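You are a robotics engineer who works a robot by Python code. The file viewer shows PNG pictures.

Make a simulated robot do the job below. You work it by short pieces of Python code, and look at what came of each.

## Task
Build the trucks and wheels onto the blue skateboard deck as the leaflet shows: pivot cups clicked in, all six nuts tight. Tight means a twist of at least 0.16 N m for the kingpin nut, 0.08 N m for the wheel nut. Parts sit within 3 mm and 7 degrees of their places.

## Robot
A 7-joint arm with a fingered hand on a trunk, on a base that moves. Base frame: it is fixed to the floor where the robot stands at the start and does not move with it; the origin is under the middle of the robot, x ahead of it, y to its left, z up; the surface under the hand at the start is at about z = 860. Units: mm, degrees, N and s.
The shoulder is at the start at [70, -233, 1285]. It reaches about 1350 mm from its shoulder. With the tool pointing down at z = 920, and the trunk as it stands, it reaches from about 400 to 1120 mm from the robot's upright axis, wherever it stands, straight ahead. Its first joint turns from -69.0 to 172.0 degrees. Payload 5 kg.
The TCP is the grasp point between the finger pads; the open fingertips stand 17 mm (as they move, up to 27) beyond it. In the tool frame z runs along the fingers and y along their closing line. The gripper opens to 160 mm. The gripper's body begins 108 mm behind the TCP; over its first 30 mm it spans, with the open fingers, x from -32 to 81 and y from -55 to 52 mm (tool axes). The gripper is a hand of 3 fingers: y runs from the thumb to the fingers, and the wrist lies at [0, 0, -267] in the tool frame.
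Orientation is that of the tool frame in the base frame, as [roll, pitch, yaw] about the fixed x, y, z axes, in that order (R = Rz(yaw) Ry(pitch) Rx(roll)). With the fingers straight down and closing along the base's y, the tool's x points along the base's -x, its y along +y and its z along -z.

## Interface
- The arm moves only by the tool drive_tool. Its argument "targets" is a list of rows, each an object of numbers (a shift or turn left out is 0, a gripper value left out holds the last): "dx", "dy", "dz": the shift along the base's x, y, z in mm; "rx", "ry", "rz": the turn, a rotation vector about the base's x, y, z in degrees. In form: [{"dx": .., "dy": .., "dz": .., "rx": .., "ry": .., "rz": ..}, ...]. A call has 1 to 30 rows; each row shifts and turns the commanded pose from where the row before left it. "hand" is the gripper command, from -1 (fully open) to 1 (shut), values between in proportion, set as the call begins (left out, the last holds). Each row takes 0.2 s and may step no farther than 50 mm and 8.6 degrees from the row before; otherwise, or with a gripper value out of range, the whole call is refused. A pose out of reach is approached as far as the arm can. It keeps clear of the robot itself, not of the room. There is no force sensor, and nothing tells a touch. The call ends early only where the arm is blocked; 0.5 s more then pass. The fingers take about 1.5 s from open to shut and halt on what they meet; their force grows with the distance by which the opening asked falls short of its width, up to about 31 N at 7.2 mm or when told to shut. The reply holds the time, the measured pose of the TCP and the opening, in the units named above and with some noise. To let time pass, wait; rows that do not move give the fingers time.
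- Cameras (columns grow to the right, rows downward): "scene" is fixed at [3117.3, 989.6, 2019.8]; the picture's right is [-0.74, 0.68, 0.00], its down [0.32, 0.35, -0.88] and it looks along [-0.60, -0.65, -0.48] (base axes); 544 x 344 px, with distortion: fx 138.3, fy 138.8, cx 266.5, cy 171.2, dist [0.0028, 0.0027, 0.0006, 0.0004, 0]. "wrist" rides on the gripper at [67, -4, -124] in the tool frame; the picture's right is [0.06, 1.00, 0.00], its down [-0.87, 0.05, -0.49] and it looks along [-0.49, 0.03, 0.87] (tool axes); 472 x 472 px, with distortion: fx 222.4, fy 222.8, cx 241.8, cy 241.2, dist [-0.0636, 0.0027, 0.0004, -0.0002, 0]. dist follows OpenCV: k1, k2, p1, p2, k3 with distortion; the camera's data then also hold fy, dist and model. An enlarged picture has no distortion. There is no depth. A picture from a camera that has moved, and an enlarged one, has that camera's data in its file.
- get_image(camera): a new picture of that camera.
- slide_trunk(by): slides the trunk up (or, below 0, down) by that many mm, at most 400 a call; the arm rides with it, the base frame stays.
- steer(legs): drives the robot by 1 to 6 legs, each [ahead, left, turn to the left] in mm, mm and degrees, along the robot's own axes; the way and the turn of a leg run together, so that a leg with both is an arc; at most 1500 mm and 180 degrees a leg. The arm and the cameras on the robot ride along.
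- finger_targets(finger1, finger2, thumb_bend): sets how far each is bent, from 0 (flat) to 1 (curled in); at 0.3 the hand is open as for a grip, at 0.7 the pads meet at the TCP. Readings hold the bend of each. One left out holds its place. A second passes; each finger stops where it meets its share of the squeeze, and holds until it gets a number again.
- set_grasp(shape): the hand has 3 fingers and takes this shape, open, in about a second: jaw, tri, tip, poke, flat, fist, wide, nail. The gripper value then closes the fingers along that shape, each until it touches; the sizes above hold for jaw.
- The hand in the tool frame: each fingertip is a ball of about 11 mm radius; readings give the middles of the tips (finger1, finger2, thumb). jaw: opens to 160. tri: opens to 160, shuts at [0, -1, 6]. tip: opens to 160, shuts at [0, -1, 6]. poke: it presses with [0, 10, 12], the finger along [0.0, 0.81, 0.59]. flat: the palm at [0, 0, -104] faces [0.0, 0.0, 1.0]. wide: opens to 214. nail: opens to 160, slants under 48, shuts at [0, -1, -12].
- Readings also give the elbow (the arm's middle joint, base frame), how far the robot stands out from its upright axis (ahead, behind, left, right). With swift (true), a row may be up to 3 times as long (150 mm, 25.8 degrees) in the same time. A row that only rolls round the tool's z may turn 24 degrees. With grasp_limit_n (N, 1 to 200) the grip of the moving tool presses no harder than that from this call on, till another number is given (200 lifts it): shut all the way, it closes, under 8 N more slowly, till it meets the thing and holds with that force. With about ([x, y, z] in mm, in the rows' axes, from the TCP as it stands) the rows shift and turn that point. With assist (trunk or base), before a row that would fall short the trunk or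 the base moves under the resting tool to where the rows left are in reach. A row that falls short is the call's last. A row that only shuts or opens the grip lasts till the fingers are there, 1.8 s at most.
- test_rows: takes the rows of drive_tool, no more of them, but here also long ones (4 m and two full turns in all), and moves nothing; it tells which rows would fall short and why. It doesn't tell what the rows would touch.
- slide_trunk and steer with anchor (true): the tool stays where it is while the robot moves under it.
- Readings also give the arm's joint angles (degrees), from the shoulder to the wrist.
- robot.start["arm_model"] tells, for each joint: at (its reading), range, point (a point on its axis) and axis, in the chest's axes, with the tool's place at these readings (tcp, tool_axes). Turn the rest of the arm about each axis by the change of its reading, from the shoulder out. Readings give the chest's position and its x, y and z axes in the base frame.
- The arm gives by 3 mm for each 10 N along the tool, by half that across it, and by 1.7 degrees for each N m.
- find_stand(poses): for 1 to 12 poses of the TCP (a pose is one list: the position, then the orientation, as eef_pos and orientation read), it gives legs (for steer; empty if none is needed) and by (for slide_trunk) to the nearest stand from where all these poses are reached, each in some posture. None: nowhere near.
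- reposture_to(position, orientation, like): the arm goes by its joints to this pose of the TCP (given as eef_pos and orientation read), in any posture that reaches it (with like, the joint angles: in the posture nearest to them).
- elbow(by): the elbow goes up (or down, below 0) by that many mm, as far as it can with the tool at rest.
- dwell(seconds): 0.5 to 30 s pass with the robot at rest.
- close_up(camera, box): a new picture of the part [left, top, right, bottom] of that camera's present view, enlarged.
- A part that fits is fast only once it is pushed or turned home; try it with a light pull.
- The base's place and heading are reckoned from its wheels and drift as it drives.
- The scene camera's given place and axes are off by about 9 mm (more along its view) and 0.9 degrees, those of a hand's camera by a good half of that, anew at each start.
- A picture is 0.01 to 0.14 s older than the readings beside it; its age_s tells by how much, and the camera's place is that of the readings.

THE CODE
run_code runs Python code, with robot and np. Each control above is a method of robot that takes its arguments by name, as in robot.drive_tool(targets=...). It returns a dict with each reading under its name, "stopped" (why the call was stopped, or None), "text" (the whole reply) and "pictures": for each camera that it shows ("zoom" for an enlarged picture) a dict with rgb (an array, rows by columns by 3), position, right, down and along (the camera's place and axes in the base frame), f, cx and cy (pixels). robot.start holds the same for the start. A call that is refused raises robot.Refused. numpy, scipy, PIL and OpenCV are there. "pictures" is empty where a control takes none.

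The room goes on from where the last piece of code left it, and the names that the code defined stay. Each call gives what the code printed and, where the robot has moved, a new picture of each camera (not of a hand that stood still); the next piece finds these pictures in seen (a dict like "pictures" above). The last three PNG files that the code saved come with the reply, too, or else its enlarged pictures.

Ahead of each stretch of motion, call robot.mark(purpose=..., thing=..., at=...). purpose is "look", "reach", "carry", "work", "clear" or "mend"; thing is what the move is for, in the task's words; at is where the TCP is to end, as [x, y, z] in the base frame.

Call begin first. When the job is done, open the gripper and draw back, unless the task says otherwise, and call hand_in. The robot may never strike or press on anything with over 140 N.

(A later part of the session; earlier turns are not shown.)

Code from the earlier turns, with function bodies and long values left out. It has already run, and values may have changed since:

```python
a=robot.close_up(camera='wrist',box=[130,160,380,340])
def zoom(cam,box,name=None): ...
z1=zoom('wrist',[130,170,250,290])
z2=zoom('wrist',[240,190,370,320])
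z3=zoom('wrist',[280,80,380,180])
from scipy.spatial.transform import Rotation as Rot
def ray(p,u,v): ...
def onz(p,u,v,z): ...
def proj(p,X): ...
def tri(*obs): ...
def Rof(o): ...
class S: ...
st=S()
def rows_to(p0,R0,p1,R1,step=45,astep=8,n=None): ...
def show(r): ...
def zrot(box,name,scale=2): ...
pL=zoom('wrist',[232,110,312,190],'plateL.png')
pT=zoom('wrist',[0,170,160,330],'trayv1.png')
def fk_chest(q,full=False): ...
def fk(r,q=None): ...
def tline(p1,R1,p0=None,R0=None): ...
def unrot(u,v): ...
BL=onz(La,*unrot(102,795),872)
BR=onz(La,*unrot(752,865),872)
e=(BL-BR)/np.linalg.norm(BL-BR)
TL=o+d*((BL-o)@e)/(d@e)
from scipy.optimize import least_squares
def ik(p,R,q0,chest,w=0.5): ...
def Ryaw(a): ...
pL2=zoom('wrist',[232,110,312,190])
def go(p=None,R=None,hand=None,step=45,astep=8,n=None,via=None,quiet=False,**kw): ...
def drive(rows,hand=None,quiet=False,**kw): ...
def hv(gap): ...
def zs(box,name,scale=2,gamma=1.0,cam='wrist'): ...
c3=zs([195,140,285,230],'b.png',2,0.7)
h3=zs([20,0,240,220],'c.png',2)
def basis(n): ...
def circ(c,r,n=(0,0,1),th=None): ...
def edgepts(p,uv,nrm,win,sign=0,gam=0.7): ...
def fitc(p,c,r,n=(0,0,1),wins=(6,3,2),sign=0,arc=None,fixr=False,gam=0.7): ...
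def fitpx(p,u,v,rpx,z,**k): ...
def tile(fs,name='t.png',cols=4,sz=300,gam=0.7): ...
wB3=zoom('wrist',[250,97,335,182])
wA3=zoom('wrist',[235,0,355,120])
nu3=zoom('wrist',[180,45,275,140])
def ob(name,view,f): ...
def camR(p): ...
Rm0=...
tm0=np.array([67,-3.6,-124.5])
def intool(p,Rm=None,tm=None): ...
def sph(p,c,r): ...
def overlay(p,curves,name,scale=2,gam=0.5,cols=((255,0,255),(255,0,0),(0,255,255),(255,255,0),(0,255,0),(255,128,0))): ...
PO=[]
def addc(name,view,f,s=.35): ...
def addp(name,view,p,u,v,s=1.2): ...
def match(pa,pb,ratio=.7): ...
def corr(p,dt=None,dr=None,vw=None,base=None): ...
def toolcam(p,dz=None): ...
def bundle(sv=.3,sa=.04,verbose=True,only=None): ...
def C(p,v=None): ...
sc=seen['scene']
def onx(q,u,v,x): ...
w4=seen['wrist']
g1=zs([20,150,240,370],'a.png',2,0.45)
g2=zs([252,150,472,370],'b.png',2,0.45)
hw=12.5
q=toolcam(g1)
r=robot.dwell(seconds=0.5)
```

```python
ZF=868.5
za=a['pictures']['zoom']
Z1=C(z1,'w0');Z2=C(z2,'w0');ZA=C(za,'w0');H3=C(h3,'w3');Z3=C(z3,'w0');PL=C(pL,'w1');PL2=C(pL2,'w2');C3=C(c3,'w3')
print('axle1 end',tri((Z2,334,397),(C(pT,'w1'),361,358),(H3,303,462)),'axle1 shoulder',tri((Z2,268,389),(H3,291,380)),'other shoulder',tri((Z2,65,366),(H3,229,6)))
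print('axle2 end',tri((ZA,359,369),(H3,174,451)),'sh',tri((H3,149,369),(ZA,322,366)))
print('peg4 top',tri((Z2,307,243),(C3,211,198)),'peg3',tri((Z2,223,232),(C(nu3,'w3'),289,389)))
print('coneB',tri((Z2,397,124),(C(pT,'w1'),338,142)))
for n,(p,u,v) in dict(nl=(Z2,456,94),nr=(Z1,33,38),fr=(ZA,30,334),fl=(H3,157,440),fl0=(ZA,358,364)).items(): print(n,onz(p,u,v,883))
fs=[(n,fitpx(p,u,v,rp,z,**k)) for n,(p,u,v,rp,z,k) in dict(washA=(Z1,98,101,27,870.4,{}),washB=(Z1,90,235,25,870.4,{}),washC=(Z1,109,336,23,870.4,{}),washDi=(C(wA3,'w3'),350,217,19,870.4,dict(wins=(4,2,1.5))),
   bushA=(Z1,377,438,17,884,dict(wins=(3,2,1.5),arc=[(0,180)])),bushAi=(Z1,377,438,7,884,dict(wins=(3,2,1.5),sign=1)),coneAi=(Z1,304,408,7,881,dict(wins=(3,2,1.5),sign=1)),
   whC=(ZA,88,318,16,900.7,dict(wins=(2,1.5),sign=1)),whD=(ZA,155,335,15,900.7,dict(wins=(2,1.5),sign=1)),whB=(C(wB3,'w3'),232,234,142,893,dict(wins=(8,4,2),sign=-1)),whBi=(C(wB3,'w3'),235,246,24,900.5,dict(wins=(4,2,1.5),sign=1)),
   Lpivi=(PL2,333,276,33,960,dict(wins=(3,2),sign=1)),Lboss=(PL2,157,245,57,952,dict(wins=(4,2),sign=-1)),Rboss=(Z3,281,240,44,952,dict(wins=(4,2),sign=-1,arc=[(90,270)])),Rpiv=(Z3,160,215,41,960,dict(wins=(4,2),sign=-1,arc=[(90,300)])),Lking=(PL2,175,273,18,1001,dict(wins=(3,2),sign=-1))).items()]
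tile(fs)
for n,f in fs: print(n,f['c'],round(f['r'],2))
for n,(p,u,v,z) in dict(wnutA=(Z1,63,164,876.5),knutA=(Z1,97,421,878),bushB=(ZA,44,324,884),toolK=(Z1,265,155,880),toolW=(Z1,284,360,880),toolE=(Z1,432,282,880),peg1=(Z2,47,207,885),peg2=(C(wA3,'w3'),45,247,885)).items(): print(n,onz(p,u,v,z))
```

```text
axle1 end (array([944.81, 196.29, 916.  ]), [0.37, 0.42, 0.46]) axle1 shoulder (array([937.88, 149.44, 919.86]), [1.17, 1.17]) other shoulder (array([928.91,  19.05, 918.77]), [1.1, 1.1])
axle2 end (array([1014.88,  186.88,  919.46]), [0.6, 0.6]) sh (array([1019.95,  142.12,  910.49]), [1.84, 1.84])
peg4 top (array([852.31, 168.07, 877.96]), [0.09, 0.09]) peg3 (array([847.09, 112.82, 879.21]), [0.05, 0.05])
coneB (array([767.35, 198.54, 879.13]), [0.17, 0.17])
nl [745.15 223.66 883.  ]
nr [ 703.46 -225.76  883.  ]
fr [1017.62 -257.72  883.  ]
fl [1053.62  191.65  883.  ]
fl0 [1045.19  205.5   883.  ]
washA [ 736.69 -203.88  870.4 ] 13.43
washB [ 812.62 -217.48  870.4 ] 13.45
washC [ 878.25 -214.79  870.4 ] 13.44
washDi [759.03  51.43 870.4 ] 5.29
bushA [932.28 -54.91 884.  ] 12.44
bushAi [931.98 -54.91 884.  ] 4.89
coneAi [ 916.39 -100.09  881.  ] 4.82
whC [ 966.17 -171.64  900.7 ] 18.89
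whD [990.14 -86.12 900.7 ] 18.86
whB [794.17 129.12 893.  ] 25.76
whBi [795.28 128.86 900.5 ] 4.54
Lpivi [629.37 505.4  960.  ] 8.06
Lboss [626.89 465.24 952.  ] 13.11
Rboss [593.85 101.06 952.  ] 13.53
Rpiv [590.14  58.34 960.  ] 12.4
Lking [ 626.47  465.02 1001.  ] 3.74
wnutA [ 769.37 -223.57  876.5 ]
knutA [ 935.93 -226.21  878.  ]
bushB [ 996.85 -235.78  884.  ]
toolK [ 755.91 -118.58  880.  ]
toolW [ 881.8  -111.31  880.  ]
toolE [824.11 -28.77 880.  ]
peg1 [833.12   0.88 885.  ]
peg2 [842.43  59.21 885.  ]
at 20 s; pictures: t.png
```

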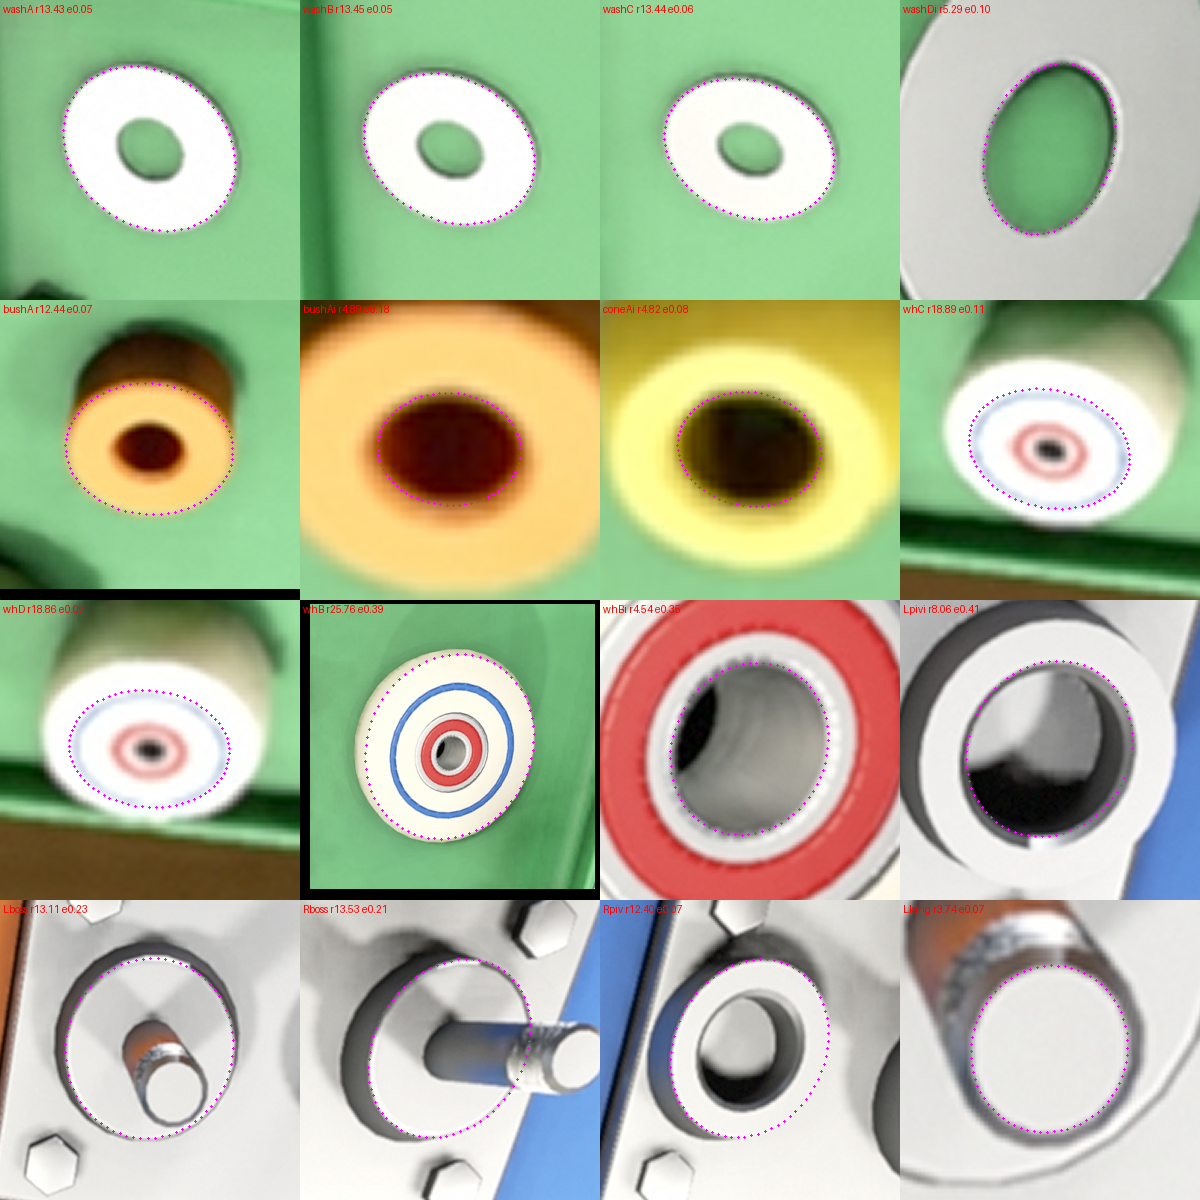

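```python
TA=np.radians(-5.0);EX=np.array([np.cos(TA),np.sin(TA),0]);EY=np.array([-np.sin(TA),np.cos(TA),0]);EZ=np.array([0,0,1.])
def tf(X): X=np.array(X)[...,:3];return np.stack([X@EX,X@EY,X@EZ],-1)
print('left',[tf(onz(C3,u,v,882))[1] for u,v in((0,397),(167,409),(400,424))])
print('right',[tf(onz(Z1,u,v,882))[1] for u,v in((32,80),(38,250),(46,450))])
print('near',[tf(onz(p,u,v,882))[0] for p,u,v in((Z1,60,38),(Z1,300,73),(Z2,200,47),(Z2,420,84))])
print('far',[tf(onz(p,u,v,882))[0] for p,u,v in((H3,5,45),(H3,75,232),(H3,140,405),(ZA,60,336))])
def finger_pts(y,z,nail=False):
    """planar joints (outward y, z) of a finger with its tip there"""
    B=np.array([36,-113.]);T=np.array([y,z]);best=None
    for a1 in np.arange(-5,45,.5):
        P=B+60.6*np.array([np.sin(np.radians(a1)),np.cos(np.radians(a1))]);d=T-P;L=np.linalg.norm(d)
        if not 16<L<68.99: continue
        al=np.arccos((42**2+L*L-27**2)/(2*42*L));am_=np.arctan2(-d[0],d[1])-al;D=P+42*np.array([-np.sin(am_),np.cos(am_)])
        a3=np.arctan2(-(T-D)[0],(T-D)[1]);c=abs(np.degrees(a3-am_)-(.8 if nail else .65)*(a1+np.degrees(am_)))
        if best is None or c<best[0]: best=(c,[B,P,D,T])
    return best[1]
from functools import lru_cache
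@lru_cache(None)
def hand_model(f1,f2,th,nail=False):
    out=[]
    for nm,x,s,t in(('f1',15,1,f1),('f2',-15,1,f2),('th',0,-1,th)):
        J=[np.array(v,float) for v in((36,-113),(35,-52.5),(-4,-41),(-25,-53))] if t=='curl' else finger_pts(*t,nail)
        for k,(r0,r1_) in enumerate(((16,16),(14,12.5),(11.5,11))):
            for u in np.linspace(0,1,9):
                p=J[k]*(1-u)+J[k+1]*u;out.append((nm+str(k),x,s*p[0],p[1],r0*(1-u)+r1_*u))
    for x in(-12,12):
        for y in(-34,0,34):
            for z in(-127,-150): out.append(('palm',x,y,z,23))
    for x in(40,55,68): out.append(('cam',x,-3,-128,16))
    for z in range(-175,-330,-20): out.append(('wrist',0,0,z,42))
    return [o[0] for o in out],np.array([o[1:] for o in out],float)
for t,nl in(((28.7,6.3),False),((90,5.6),False),((30,-12.5),True)): print(np.round(finger_pts(*t,nl),0).tolist())
```

```text
left [np.float64(289.5309532685093), np.float64(289.80524227076825), np.float64(289.7527286357945)]
right [np.float64(-165.9413888282813), np.float64(-169.45614761596462), np.float64(-174.13114994842172)]
near [np.float64(718.7731516758237), np.float64(717.8252213180737), np.float64(718.8103924725191), np.float64(720.5843298663862)]
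far [np.float64(1042.3805093162307), np.float64(1040.181442367951), np.float64(1037.08625363631), np.float64(1034.7336449560573)]
[[36.0, -113.0], [56.0, -56.0], [45.0, -15.0], [29.0, 6.0]]
Traceback (most recent call last):
  File "code31", line 33, in <module>
    for t,nl in(((28.7,6.3),False),((90,5.6),False),((30,-12.5),True)): print(np.round(finger_pts(*t,nl),0).tolist())
                                                                                       ~~~~~~~~~~^^^^^^^
  File "code31", line 17, in finger_pts
    return best[1]
           ~~~~^^^
TypeError: 'NoneType' object is not subscriptable
at 20 s; pictures: none, as the robot has not moved
```

```python
def finger_pts(y,z,nail=False):
    B=np.array([36,-113.]);T=np.array([y,z]);best=None;L1,L2,L3=61,42.5,28
    for a1 in np.arange(-5,45,.25):
        P=B+L1*np.array([np.sin(np.radians(a1)),np.cos(np.radians(a1))]);d=T-P;L=np.linalg.norm(d)
        if not 16<L<L2+L3-.01: continue
        al=np.arccos((L2**2+L*L-L3**2)/(2*L2*L));am_=np.arctan2(-d[0],d[1])-al;D=P+L2*np.array([-np.sin(am_),np.cos(am_)])
        a3=np.arctan2(-(T-D)[0],(T-D)[1]);c=abs(np.degrees(a3-am_)-(.8 if nail else .65)*(a1+np.degrees(am_)))
        if best is None or c<best[0]: best=(c,[B,P,D,T])
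    return best[1]
for t,nl in(((28.7,6.3),False),((90,5.6),False),((30,-12.5),True)): print(np.round(finger_pts(*t,nl),0).tolist())
def ft(a,b,z): return a*EX+b*EY+z*EZ
ENV={}
def cyl(n,x,y,r,z1,z0=None): ENV[n]=('cyl',np.array([x,y]),r,ZF if z0 is None else z0,z1)
def cap(n,a,b,r): ENV[n]=('cap',np.array(a,float),np.array(b,float),r)
def box(n,c,R,h): ENV[n]=('box',np.array(c,float),np.array(R,float),np.array(h,float))
RT=np.array([EX,EY,EZ]).T
def tbox(n,a0,a1,b0,b1,z0,z1): box(n,ft((a0+a1)/2,(b0+b1)/2,(z0+z1)/2),RT,[(a1-a0)/2,(b1-b0)/2,(z1-z0)/2])
tbox('floor',717,1042,-172,292,800,ZF);tbox('wallL',717,1042,287.7,291.7,860,883);tbox('wallR',717,1042,-172,-168,860,883);tbox('wallN',717,721,-172,292,860,883);tbox('wallF',1037,1041,-172,292,860,883)
tbox('bench',455,1100,-300,1000,800,865.5)
up=(TL-BL)/np.linalg.norm(TL-BL);nrm=np.cross(e,up);box('easel',(BR+TL)/2+[3,1,-7],np.array([e,up,nrm]).T,[np.linalg.norm(BL-BR)/2,np.linalg.norm(TL-BL)/2,3])
for n,v in dict(cupA=(869,163,10.5,885),cupB=(863.1,199.2,10.5,885),peg1=(836,3,8,878),peg2=(842,58,8,878),peg3=(847.1,112.8,8,879),peg4=(852.3,168,8,879),wheelA=(818,31,27,901),wheelB=(795.2,128.7,27,901),wheelC=(966,-171.6,27,901),wheelD=(990,-86,27,901),
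  bushA=(932,-54.9,12.5,884),bushB=(997,-236,12.5,884),coneA=(917,-100,12,880),coneB=(767.4,198.5,12,880),knutA=(936,-226,8,879),knutB=(751.7,14.3,8,879),wnutA=(769.4,-223.6,7.3,876.5),wnutB=(818.5,204.7,7.3,876.5),wnutC=(868.6,64,7.3,877),wnutD=(867,120,7.3,877),
  ring1=(902.3,87.3,17,897.5),ring2=(975.3,80.7,17,897.5)).items(): cyl(n,*v)
cap('axle1',[924,-27,917],[944.8,196.3,917],4.5);cap('body1',[929,25,917],[940,143,917],11);cap('axle2',[997,-34,917],[1017,190,917],4.5);cap('body2',[1002,19,917],[1013,137,917],11)
cap('toolstem',[758,-116,879],[835,-55,879],11);cap('toolbar',[880,-109,879],[826,-31,879],11)
def sdf(o,P):
    if o[0]=='cyl':
        d=np.c_[np.linalg.norm(P[:,:2]-o[1],axis=1)-o[2],np.maximum(P[:,2]-o[4],o[3]-P[:,2])]
    elif o[0]=='cap':
        ab=o[2]-o[1];t=np.clip((P-o[1])@ab/(ab@ab),0,1);return np.linalg.norm(P-o[1]-t[:,None]*ab,axis=1)-o[3]
    elif o[0]=='acyl':
        ab=o[2]-o[1];L=np.linalg.norm(ab);t=(P-o[1])@ab/L;d=np.c_[np.linalg.norm(P-o[1]-t[:,None]*ab/L,axis=1)-o[3],np.maximum(t-L,-t)]
    else: d=abs((P-o[1])@o[2])-o[3]
    return np.linalg.norm(np.clip(d,0,None),axis=1)+np.minimum(d.max(1),0)
def clear(p,R,hm,skip=(),top=4):
    nm,H=hm;P=R.apply(H[:,:3])+p;out=[]
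    for n,o in ENV.items():
        if n in skip: continue
        d=sdf(o,P)-H[:,3];i=d.argmin();out.append((round(float(d[i]),1),n,nm[i]))
    return sorted(out)[:top]
cB=np.array([863.1,199.2,883.4])
for yaw in (65,68,71):
    R=Ryaw(yaw);p=cB-R.apply([7.5,0,6])
    print(yaw,p,'open',clear(p,R,hand_model((24,6),'curl',(26,6)),['cupB']),'\n   shut',clear(p,R,hand_model((20,6),'curl',(20,6)),['cupB']))
```

```text
[[36.0, -113.0], [58.0, -56.0], [47.0, -15.0], [29.0, 6.0]]
[[36.0, -113.0], [69.0, -61.0], [84.0, -22.0], [90.0, 6.0]]
[[36.0, -113.0], [71.0, -63.0], [56.0, -24.0], [30.0, -12.0]]
65 [866.27 206.   889.4 ] open [(1.4, 'wallL', 'f12'), (3.0, 'wnutB', 'f12'), (3.9, 'floor', 'f12'), (6.7, 'easel', 'f21')] 
   shut [(2.6, 'wallL', 'f12'), (3.9, 'floor', 'f12'), (5.7, 'wnutB', 'f12'), (6.7, 'easel', 'f21')]
68 [865.91 206.15 889.4 ] open [(2.8, 'wallL', 'f12'), (2.9, 'wnutB', 'f12'), (3.9, 'floor', 'f12'), (6.7, 'easel', 'f21')] 
   shut [(1.7, 'wallL', 'th2'), (3.9, 'floor', 'f12'), (5.7, 'wnutB', 'f12'), (6.7, 'easel', 'f21')]
71 [865.54 206.29 889.4 ] open [(2.1, 'wallL', 'th2'), (3.1, 'wnutB', 'f12'), (3.9, 'floor', 'f12'), (6.8, 'easel', 'f21')] 
   shut [(0.6, 'wallL', 'th2'), (3.9, 'floor', 'f12'), (5.8, 'wnutB', 'f12'), (6.8, 'easel', 'f21')]
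at 20 s; pictures: none, as the robot has not moved
```

```python
def toolpose(p):
    R=camR(p)@Rm0.T;return np.array(p['position'])-R@tm0,Rot.from_matrix(R)
NV=[4]
def look(box=None,name=None,gam=.6,scale=2):
    """fresh wrist picture; returns the corrected picture; sets st.m, st.mR (measured tool pose) and the view's name"""
    p=robot.get_image(camera='wrist')['pictures']['wrist'] if box is None else (zs(box,name,scale,gam) if name else zoom('wrist',box))
    if not hasattr(st,'cp') or not np.allclose(st.cp,np.r_[p['position'],p['along']]):
        NV[0]+=1;st.view='v%d'%NV[0];st.cp=np.r_[p['position'],p['along']]
    st.m,st.mR=toolpose(p);q=corr(p);q['raw']=p;q['view']=st.view;return q
def around(X,half=40,name=None,gam=.6):
    w=look();uv=proj(w,X);uv=np.clip(uv,half,472-half);return look([uv[0]-half,uv[1]-half,uv[0]+half,uv[1]+half],name,gam)
def rep(): print('meas',st.m,'cmd',st.p,'diff',st.m-st.p,'rot diff',(st.mR*st.R.inv()).as_rotvec(degrees=True))
def rec(name,f,s=.4): PO.append((name,f['p']['view'],f['p']['raw'],proj(f['p'],f['c']),s))
look();rep()
R=Ryaw(67);p=cB-R.apply([7.5,0,6])
r=go(p+[0,0,30],R,step=30)
look();rep()
r=robot.finger_targets(finger1=0.635,thumb_bend=0.635);show(r)
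q=around(cB,60,'a.png');rep()
f=fitc(q,[863.1,199.2,884.9],10.5);print(f['c'],f['r'],f['res'])
```

```text
meas [ 845.44  171.57 1014.1 ] cmd [ 845.  170. 1010.] diff [0.44 1.57 4.1 ] rot diff [-0.08  0.07 -0.12]
t 21.4 pos [865.2, 206.7, 920.6] ori [179.8, -0.2, -113.0] gap 41.6 stop None
  q [99.5, 13.8, -124.3, 80.6, -59.9, 13.9, 0.7] tips [[14.6, 26.2, 5.4], [-14.7, -22.6, -27.2], [-0.3, -28.5, 5.2]] bend [0.62, 0.89, 0.62]
  cmd [866.03 206.1  919.4 ] [-180.    0. -113.]
meas [865.04 207.75 921.97] cmd [866.03 206.1  919.4 ] diff [-0.99  1.65  2.57] rot diff [-0.11  0.27  0.03]
t 22.7 pos [864.2, 206.4, 920.1] ori [180.0, -0.1, -113.0] gap 29.9 stop None
  q [99.4, 14.0, -124.2, 80.7, -59.7, 13.7, 0.6] tips [[15.7, 24.1, 6.1], [-15.4, -25.1, -53.2], [0.0, -16.4, -2.8]] bend [0.63, 1.0, 0.64]
meas [865.29 207.76 921.79] cmd [866.03 206.1  919.4 ] diff [-0.74  1.66  2.39] rot diff [0.12 0.11 0.03]
[862.94 199.1  884.9 ] 10.49993558915187 0.0812443672671065
at 23 s; pictures: scene, wrist, a.png
```

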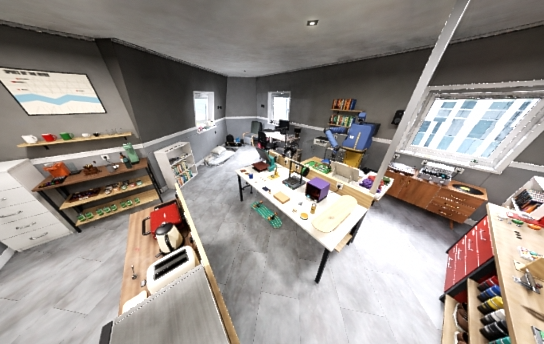

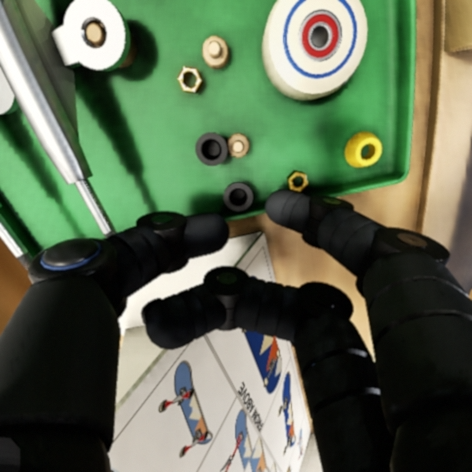

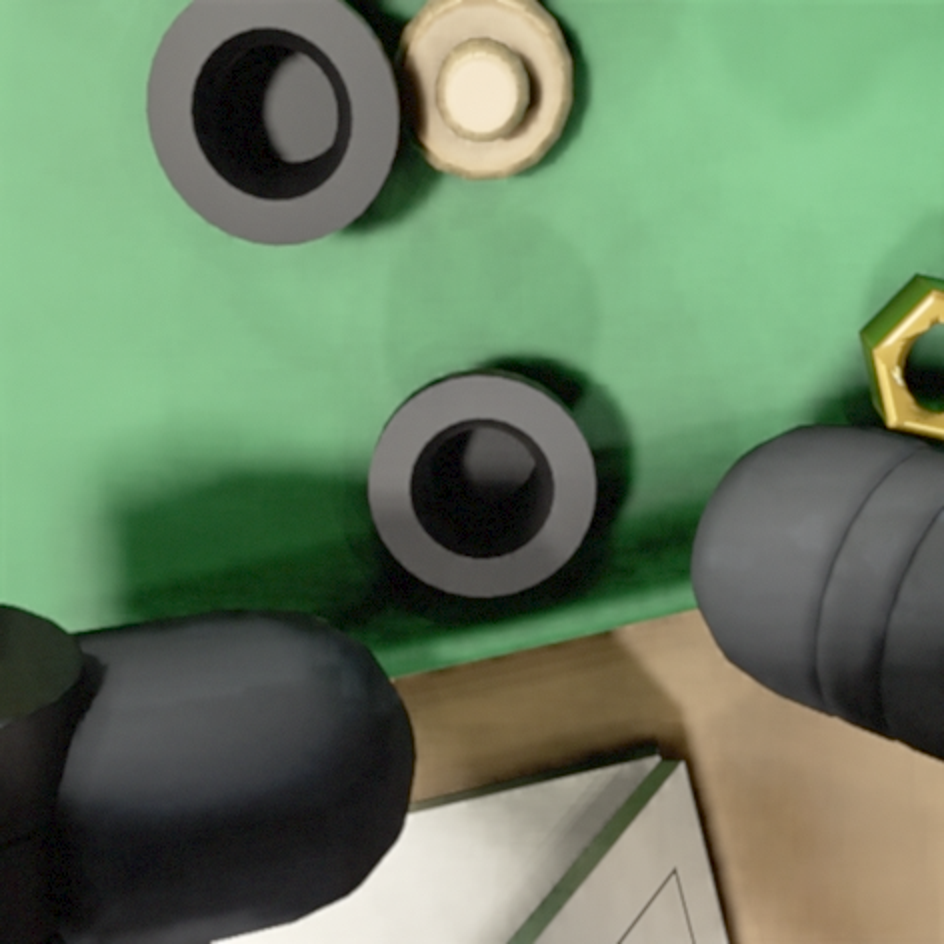

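```python
rec('cupB',f)
fa=fitc(q,[869,163,884.9],10.5);print(fa['c'],fa['r']);rec('cupA',fa)
r=robot.finger_targets(finger2=0.92,thumb_bend=0.635);show(r)
look();rep()
```

```text
[868.67 163.14 884.9 ] 10.463752049019421
t 23.8 pos [864.2, 206.4, 920.0] ori [180.0, -0.1, -113.0] gap 30.0 stop None
  q [99.4, 14.0, -124.2, 80.7, -59.7, 13.7, 0.6] tips [[15.7, 24.1, 6.1], [-15.4, -22.8, -35.1], [0.0, -16.4, -2.8]] bend [0.63, 0.92, 0.64]
meas [865.28 207.76 921.79] cmd [866.03 206.1  919.4 ] diff [-0.75  1.66  2.39] rot diff [0.12 0.11 0.04]
at 24 s; pictures: scene, wrist
```

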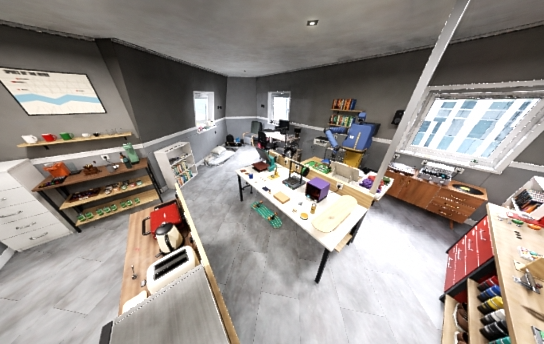

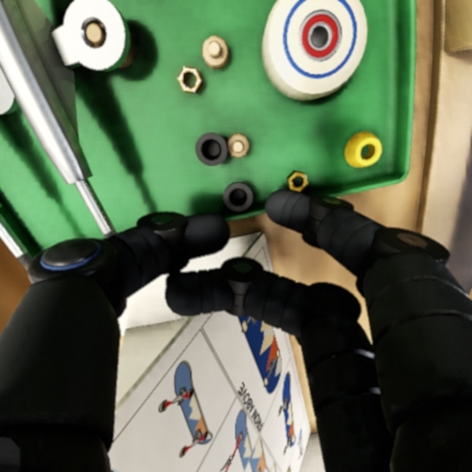

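```python
def Rtool(R,ax,deg): return R*Rot.from_rotvec(np.array(ax,float)/np.linalg.norm(ax)*deg,degrees=True)
mid=np.array([7.5,3.0,1.5])
for tilt in(0,-5,-8):
  for yaw in(65,67):
    R=Rtool(Ryaw(yaw),[1,0,0],tilt);p=cB+[0,0,.8]-R.apply(mid)
    print(tilt,yaw,p,'tip z',(R.apply([[15,22.6,6],[0,-16.6,-3]])+p)[:,2],'\n  open',clear(p,R,hand_model((26,6),'curl',(20.8,-3)),['cupB']),'\n  shut',clear(p,R,hand_model((22.6,6),'curl',(16.6,-3)),['cupB']))
```

```text
0 65 [868.99 204.73 885.7 ] tip z [879.7 888.7] 
  open [(0.2, 'floor', 'f12'), (0.6, 'wallL', 'f12'), (1.3, 'wnutB', 'f12'), (3.2, 'bench', 'f12')] 
  shut [(0.2, 'floor', 'f12'), (1.6, 'wallL', 'f12'), (3.2, 'bench', 'f12'), (3.6, 'wnutB', 'f12')]
0 67 [868.79 204.93 885.7 ] tip z [879.7 888.7] 
  open [(0.2, 'floor', 'f12'), (1.2, 'wnutB', 'f12'), (1.6, 'wallL', 'f12'), (3.2, 'bench', 'f12')] 
  shut [(0.2, 'floor', 'f12'), (2.5, 'wallL', 'f12'), (3.2, 'bench', 'f12'), (3.6, 'wnutB', 'f12')]
-5 65 [869.1  204.68 885.43] tip z [881.43 886.97] 
  open [(1.4, 'wallL', 'f12'), (2.2, 'floor', 'f12'), (2.7, 'wnutB', 'f12'), (3.7, 'axle1', 'th1')] 
  shut [(1.9, 'floor', 'f12'), (2.3, 'wallL', 'f12'), (4.9, 'bench', 'f12'), (5.0, 'axle1', 'th0')]
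-5 67 [868.9  204.88 885.43] tip z [881.43 886.97] 
  open [(2.2, 'floor', 'f12'), (2.3, 'wallL', 'f12'), (2.7, 'wnutB', 'f12'), (3.3, 'axle1', 'th1')] 
  shut [(1.9, 'floor', 'f12'), (2.6, 'wallL', 'th2'), (4.6, 'axle1', 'th0'), (4.9, 'bench', 'f12')]
-8 65 [869.15 204.65 885.27] tip z [882.47 885.93] 
  open [(-0.3, 'axle1', 'th0'), (1.7, 'wallL', 'f12'), (3.4, 'floor', 'f12'), (3.6, 'wnutB', 'f12')] 
  shut [(0.6, 'axle1', 'th0'), (2.7, 'wallL', 'f12'), (3.0, 'floor', 'f12'), (5.8, 'easel', 'f21')]
-8 67 [868.96 204.86 885.27] tip z [882.47 885.93] 
  open [(-0.6, 'axle1', 'th0'), (2.6, 'wallL', 'f12'), (3.4, 'floor', 'f12'), (3.6, 'wnutB', 'f12')] 
  shut [(0.3, 'axle1', 'th0'), (2.4, 'wallL', 'th2'), (3.0, 'floor', 'f12'), (5.5, 'easel', 'f21')]
at 24 s; pictures: none, as the robot has not moved
```

```python
def sync():
    look();st.p=st.m.copy();st.R=st.mR   # rows are relative: plan from the measured pose
def mv(p=None,R=None,**k):
    sync();r=go(p,R,quiet=True,**k);look()
    print('t',r['clock'],'at',st.m,'err',st.m-st.p,'rot',(st.mR*st.R.inv()).as_rotvec(degrees=True),'gap',r['finger_gap'],'q',np.round(r['joint angles']).astype(int).tolist(),r['stopped'] or '');return r
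def ftg(**k):
    r=robot.finger_targets(**k);st.last=r;print('t',r['clock'],'tips',r['fingertips'],'bend',r['bend'],'gap',r['finger_gap']);return r
def tipsw(r=None):
    r=r or st.last;look();return st.mR.apply(np.array(r['fingertips']))+st.m
ftg(finger1=0.625,finger2=1.0,thumb_bend=0.61)
Rc=Rtool(Ryaw(67),[1,0,0],-4);cB=np.array([863.0,199.1,883.4]);pc=cB+[0,0,1.0]-Rc.apply(mid)
mv(pc+[0,0,14],Rc,step=15,grasp_limit_n=10)
print(tipsw())
q=around(cB,60,'a.png')
f=fitc(q,[863.1,199.2,884.9],10.5);print(f['c'],f['r'],f['res']);rec('cupB',f)
```

```text
t 24.7 tips [[14.7, 26.4, 5.9], [-14.9, -24.9, -52.4], [-0.5, -20.6, -2.1]] bend [0.62, 1.0, 0.62] gap 35.0
t 25.6 at [867.59 204.48 900.34] err [-1.19 -0.31  0.66] rot [-0.23 -0.23  0.07] gap 34.8 q [97, 13, -124, 76, -60, 18, -2] 
[[837.24 201.35 896.19]
 [899.87 208.   951.48]
 [885.76 196.15 904.06]]
[862.08 198.61 884.9 ] 10.8234338410297 1.0225494898751746
at 26 s; pictures: scene, wrist, a.png
```

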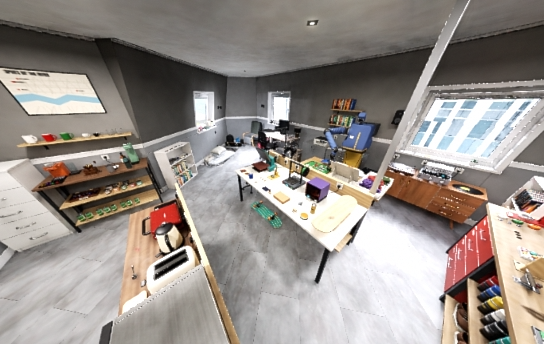

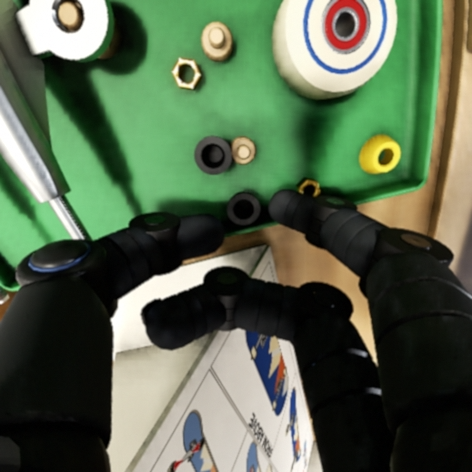

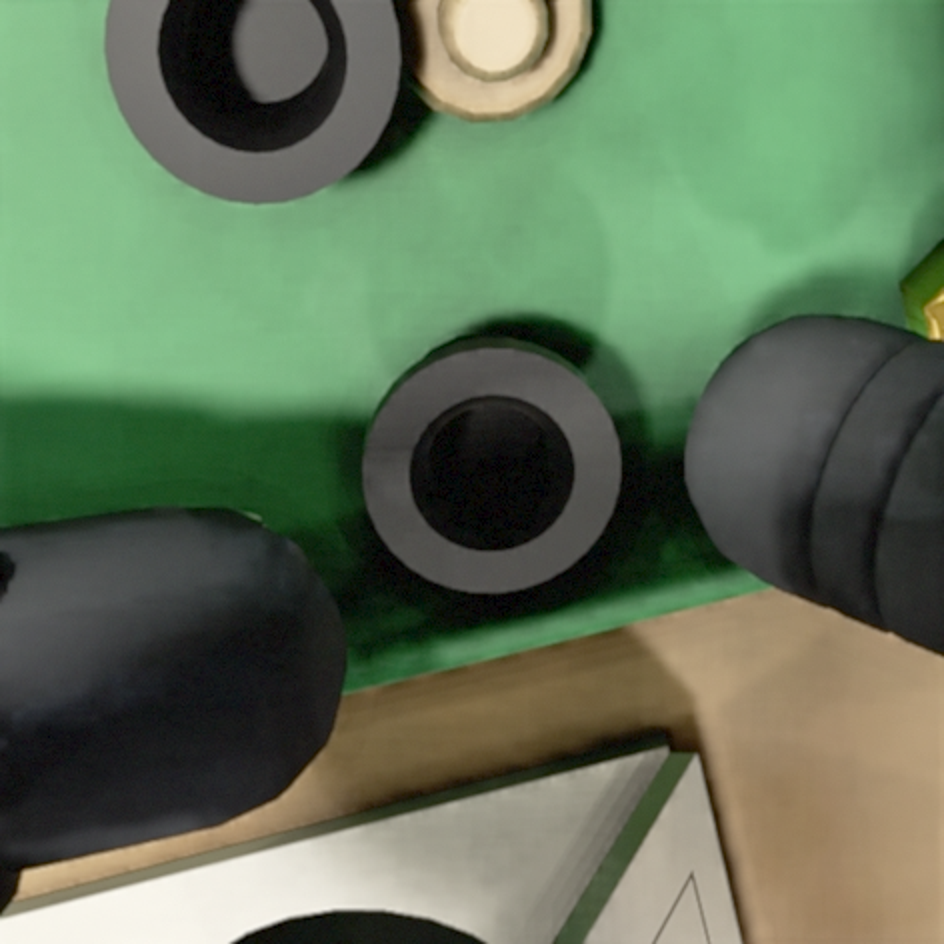

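```python
PO.pop();print(st.last['fingertips'])
f=fitc(q,[863.1,199.2,884.9],6.3,sign=1);print(f['c'],f['r'],f['res']);rec('cupB',f)
mv(pc+[0.3,0,0],Rc,step=7)
print(st.last['fingertips']);print(tipsw())
q=around(cB,60,'a.png')
f=fitc(q,[863.1,199.2,884.9],6.3,sign=1);print(f['c'],f['r'],f['res'])
overlay(q,[sph(q,c,11) for c in tipsw()],'a.png')
```

```text
[[14.7, 26.4, 5.9], [-15.7, -25.0, -52.9], [0.6, -19.7, -5.0]]
[862.14 198.55 884.9 ] 5.898532203161659 0.7326999778561777
t 26.6 at [870.24 205.13 883.69] err [ 1.16  0.34 -1.99] rot [ 0.26  0.26 -0.03] gap 34.1 q [96, 13, -125, 75, -59, 18, -3] 
[[14.7, 26.4, 5.9], [-15.7, -25.0, -52.9], [0.6, -19.7, -5.0]]
[[839.85 202.09 879.78]
 [902.96 208.15 934.59]
 [888.43 196.74 887.19]]
[862.78 198.63 884.9 ] 6.201037751489688 0.3557379685882765
at 27 s; pictures: scene, wrist, a.png
```

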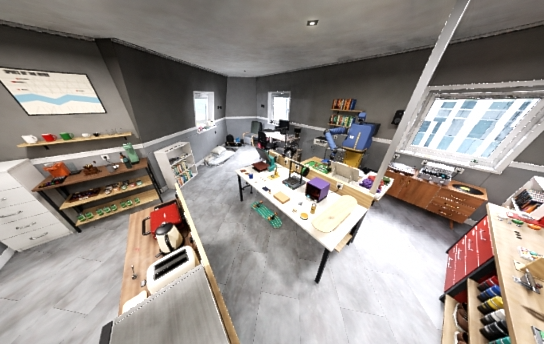

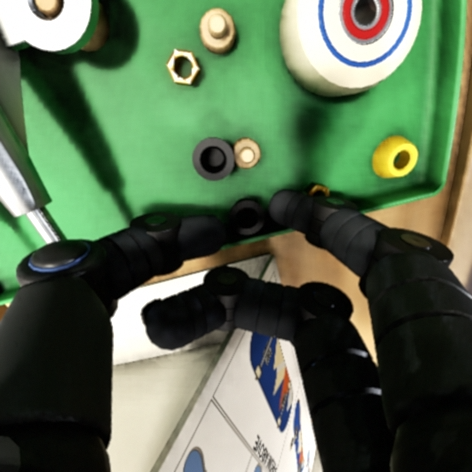

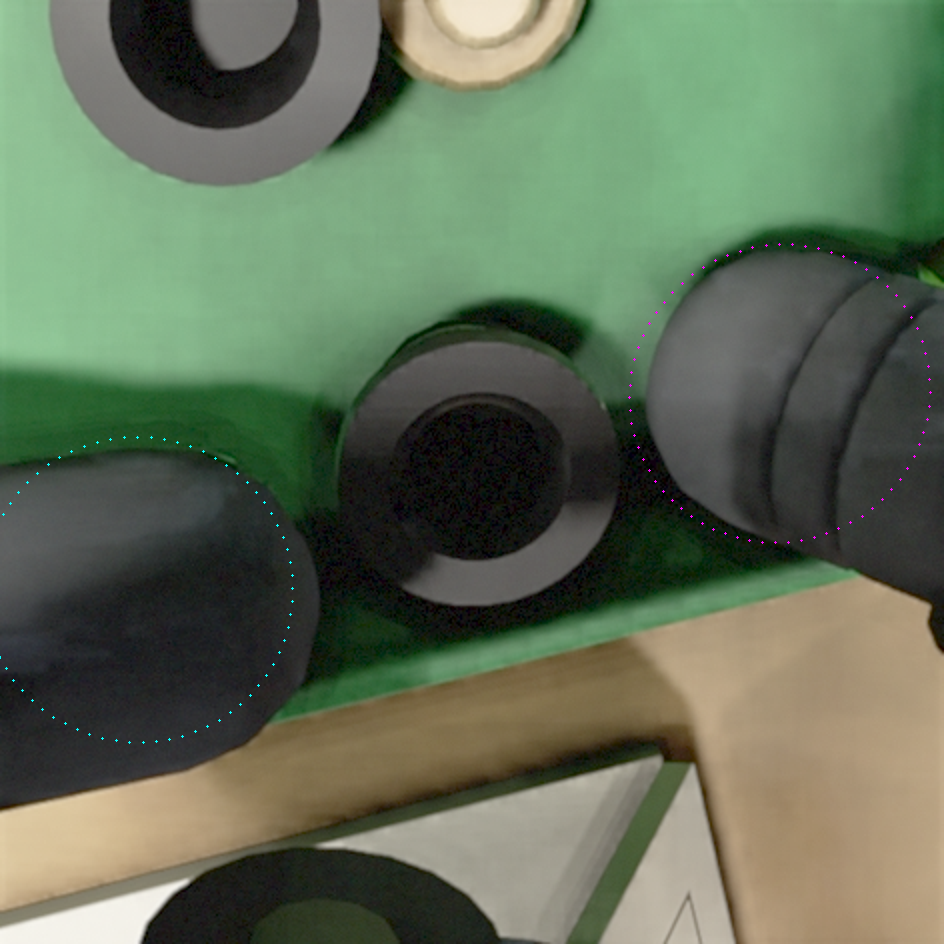

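```python
PO.pop()
ftg(finger1=0.675,thumb_bend=0.665)
q=around(cB,60,'a.png');rep()
```

```text
t 27.5 tips [[14.5, 23.3, 7.9], [-15.7, -25.0, -52.9], [-0.2, -11.1, -4.7]] bend [0.64, 1.0, 0.66] gap 23.8
meas [871.43 204.15 885.36] cmd [869.08 204.79 885.69] diff [ 2.35 -0.64 -0.32] rot diff [0.22 0.21 0.  ]
at 28 s; pictures: scene, wrist, a.png
```

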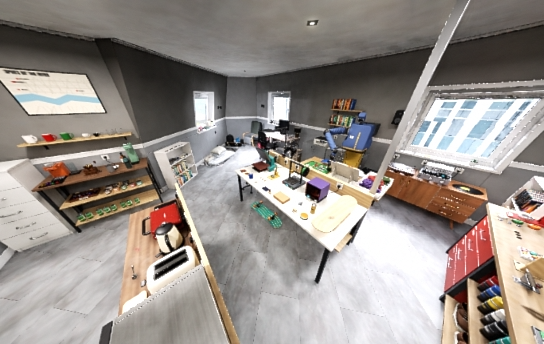

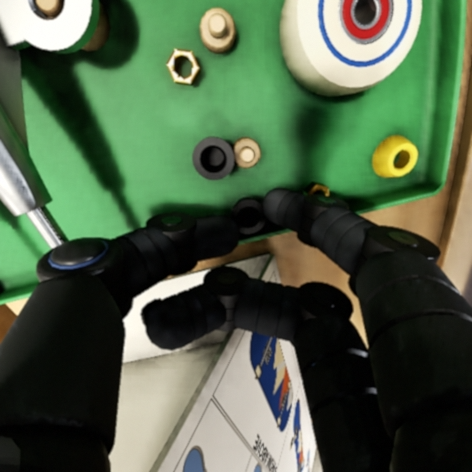

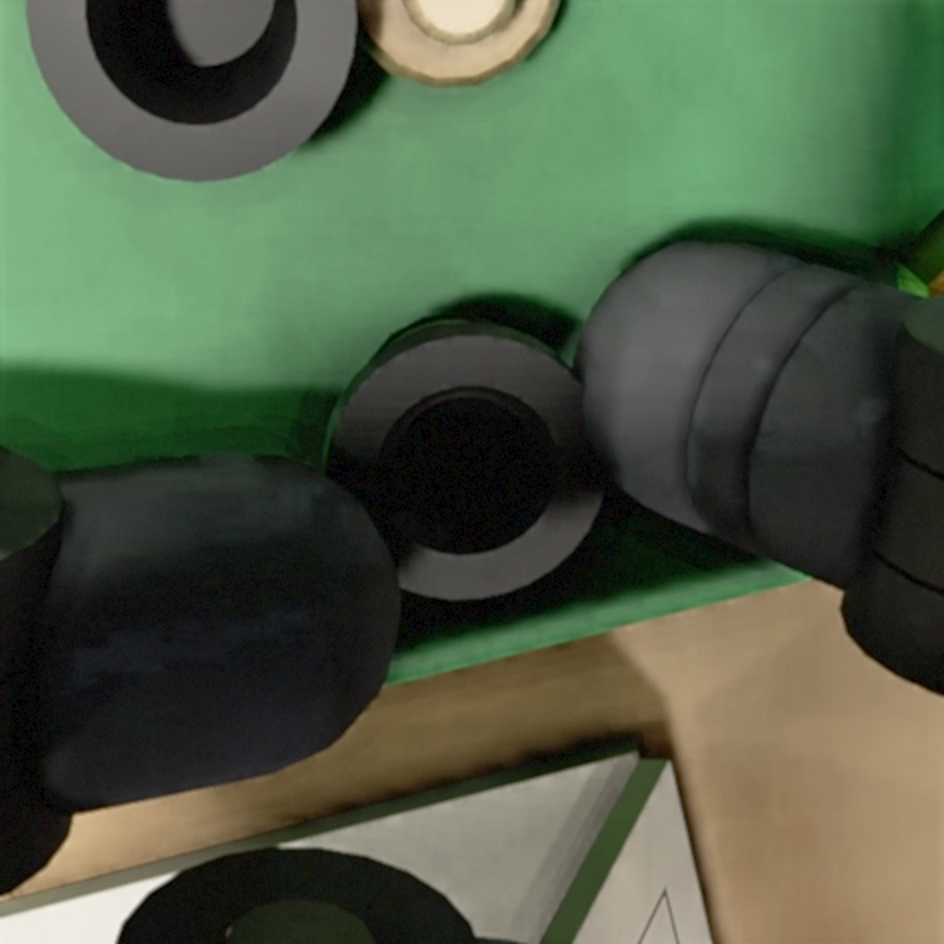

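```python
def tc(q): 
    t=toolcam(q['raw'] if 'raw' in q else q);return t
T=tc(q)
nt=st.mR.inv().apply([0,0,1]);c0=st.mR.inv().apply(np.array([863,199,884.9])-st.m);print(c0,nt)
f1_=fitc(T,c0,6.3,n=nt,sign=1,wins=(12,6,3,2),gam=.4);print(f1_['c'],f1_['r'],f1_['res'])
f2_=fitc(T,f1_['c'],10.5,n=nt,wins=(6,3,2),arc=[(30,110),(230,310)],fixr=True,gam=.4);print(f2_['c'],f2_['r'],f2_['res'])
overlay(T,[sph(T,c,11) for c in st.last['fingertips']]+[proj(T,circ(f1_['c'],f1_['r'],nt)),proj(T,circ(f2_['c'],f2_['r'],nt))],'a.png',gam=.35)
uv=proj(sc,[863,199,895]);g3=zs([uv[0]-5,uv[1]-4,uv[0]+5,uv[1]+4],'c.png',2,0.6,cam='scene')
```

```text
[8.04 5.7  0.87] [-0.    0.07 -1.  ]
[9.17 5.19 0.83] 6.699584180261374 0.1387124258645091
[9.2  5.17 0.57] 10.5 0.12136062875887256
at 28 s; pictures: a.png, c.png
```

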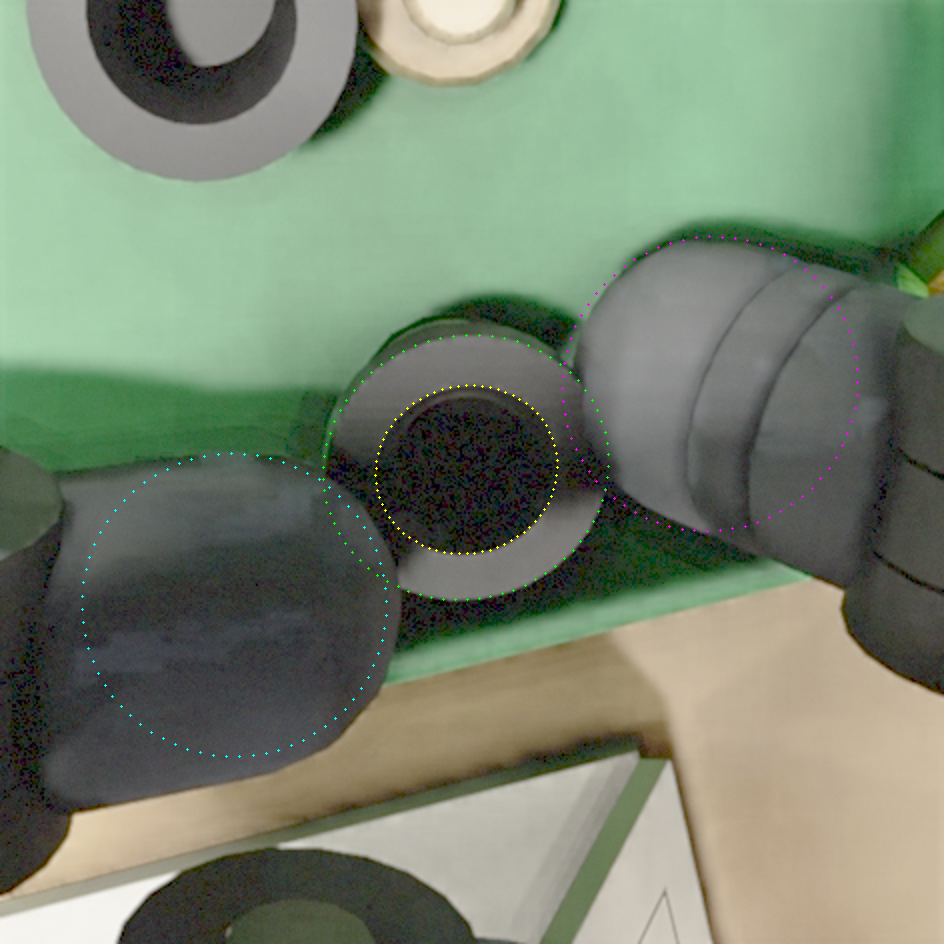

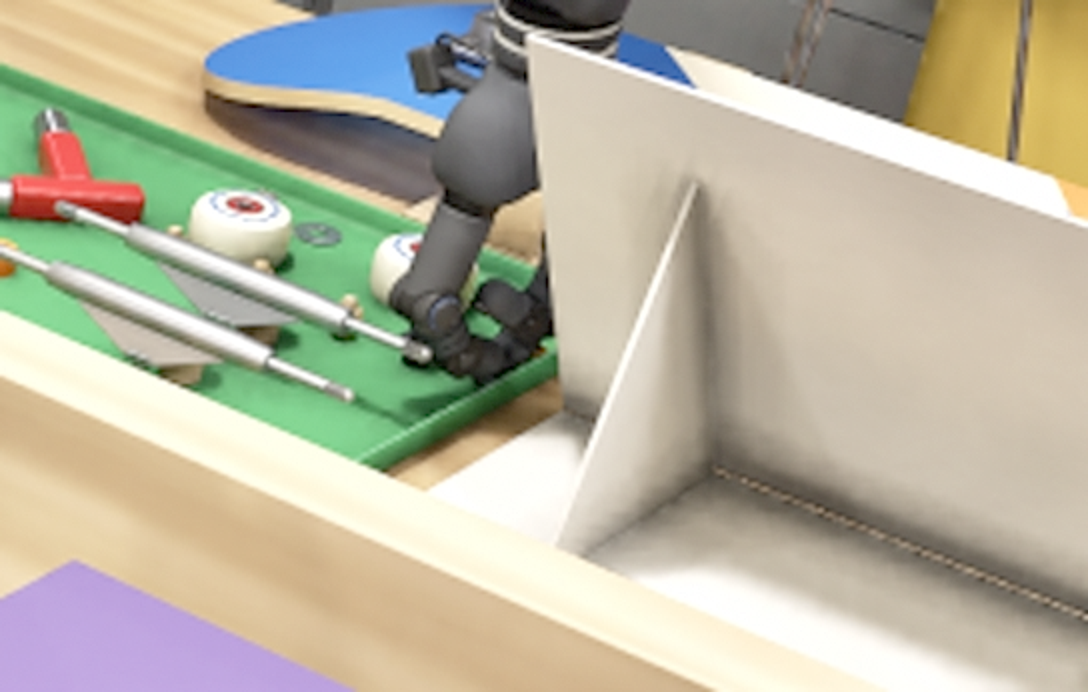

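```python
def mv(p=None,R=None,**k):
    r=go(p,R,quiet=True,**k);look()
    print('t',r['clock'],'cmd',st.p,'meas-cmd',st.m-st.p,'rot',(st.mR*st.R.inv()).as_rotvec(degrees=True),'gap',r['finger_gap'],'q',np.round(r['joint angles']).astype(int).tolist(),r['stopped'] or '');return r
st.p=np.array([870.3,204.8,885.0])
robot.mark(purpose='carry',thing='pivot cup',at=[630,510,975])
mv(st.p+[0,-2,24],step=8.1)
print(st.last['fingertips'])
q=around(st.p+st.R.apply([9,5,1]),50,'a.png',.4);T=tc(q)
```

```text
t 28.6 cmd [870.3 202.8 909. ] meas-cmd [ 0.47  0.04 -0.75] rot [0.13 0.19 0.  ] gap 23.5 q [98, 14, -124, 76, -60, 18, -3] 
[[14.5, 23.3, 7.9], [-15.7, -25.0, -52.9], [-0.1, -9.2, -5.8]]
at 29 s; pictures: scene, wrist, a.png
```

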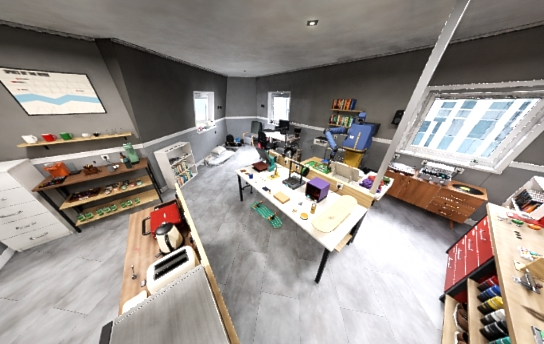

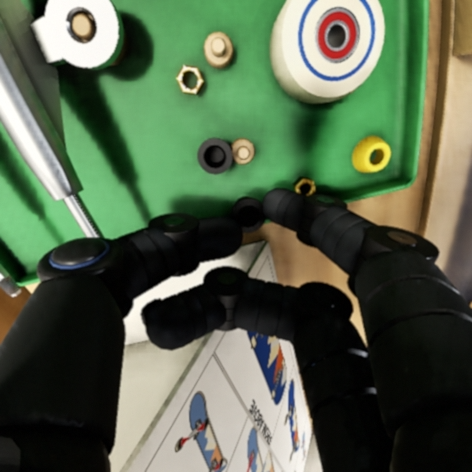

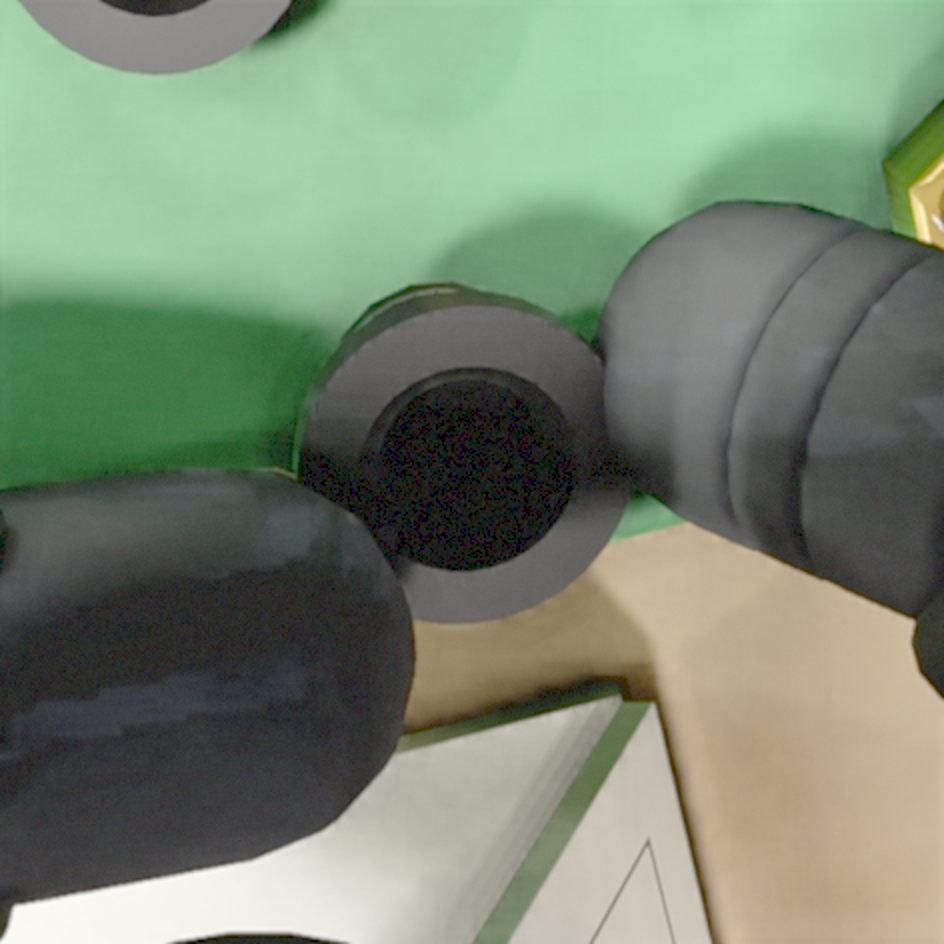

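```python
def fit5(p,c,n,circles,wins=(6,3,2),gam=.6,free=True,sn=None,sz=None):
    """coaxial circles (r,h,arc,sign) at c+h*n; fits c and (if free) n"""
    c=np.array(c,float);n=basis(n)[2];o=np.array(p['position'],float);px=np.linalg.norm(c-o)/p['f'];n0=n.copy();c00=c.copy()
    for win in wins:
        Ds=[]
        for r,h,arc,sign in circles:
            th=np.linspace(0,2*np.pi,120,endpoint=False);uv=proj(p,circ(c+h*n,r,n,th));t=proj(p,circ(c+h*n,r,n,th+.01))-uv;nr=np.c_[t[:,1],-t[:,0]];nr/=np.linalg.norm(nr,axis=1)[:,None]
            cc=proj(p,c+h*n);nr*=np.sign(((uv-cc)*nr).sum(1))[:,None];E,ok=edgepts(p,uv,nr,win,sign,gam)
            if arc is not None:
                ang=np.degrees(np.arctan2(uv[:,1]-cc[1],uv[:,0]-cc[0]));m=np.zeros(len(ang),bool)
                for a0,a1 in arc: m|=((ang-a0)%360)<=((a1-a0)%360)
                ok&=m
            Ds.append(np.array([ray(p,*e)[1] for e in E[ok]]).reshape(-1,3))
        a,b,_=basis(n)
        def f(v):
            nn=n+(v[3]*a+v[4]*b if free else 0);nn=nn/np.linalg.norm(nn);out=[]
            for (r,h,_,_),D in zip(circles,Ds):
                cc=c+v[:3]+h*nn;X=o+D*(((cc-o)@nn)/(D@nn))[:,None];out.append((np.linalg.norm(X-cc,axis=1)-r)/px)
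            out.append(v[3:]*1e-3 if sn is None else (nn-n0)/np.radians(sn)*.3)
            if sz: out.append([((c+v[:3]-c00)@n0)/sz*.5])
            return np.concatenate(out)
        s=least_squares(f,np.zeros(5),loss='cauchy',f_scale=.5);c=c+s.x[:3]
        if free: n=n+s.x[3]*a+s.x[4]*b;n/=np.linalg.norm(n)
    return dict(c=c,n=n,r=circles[0][0],res=float(np.median(abs(s.fun))),p=p,curves=[proj(p,circ(c+h*n,r,n)) for r,h,_,_ in circles])
CUP=[(10.5,0,[(30,110),(230,310)],0),(6.7,0,[(200,120)],1)]
f=fit5(T,[9.2,5.2,.6],nt,CUP,gam=.4);print(f['c'],f['n'],f['res'],'world n',st.R.apply(f['n']))
overlay(T,f['curves']+[proj(T,circ(f['c']-16.3*f['n'],7.6,f['n'])),proj(T,circ(f['c']-3*f['n'],10.5,f['n']))],'a.png',gam=.35)
```

```text
[9.85 5.16 0.54] [-0.01  0.12 -0.99] 0.22230172945592058 world n [-0.04  0.03  1.  ]
at 29 s; pictures: a.png
```

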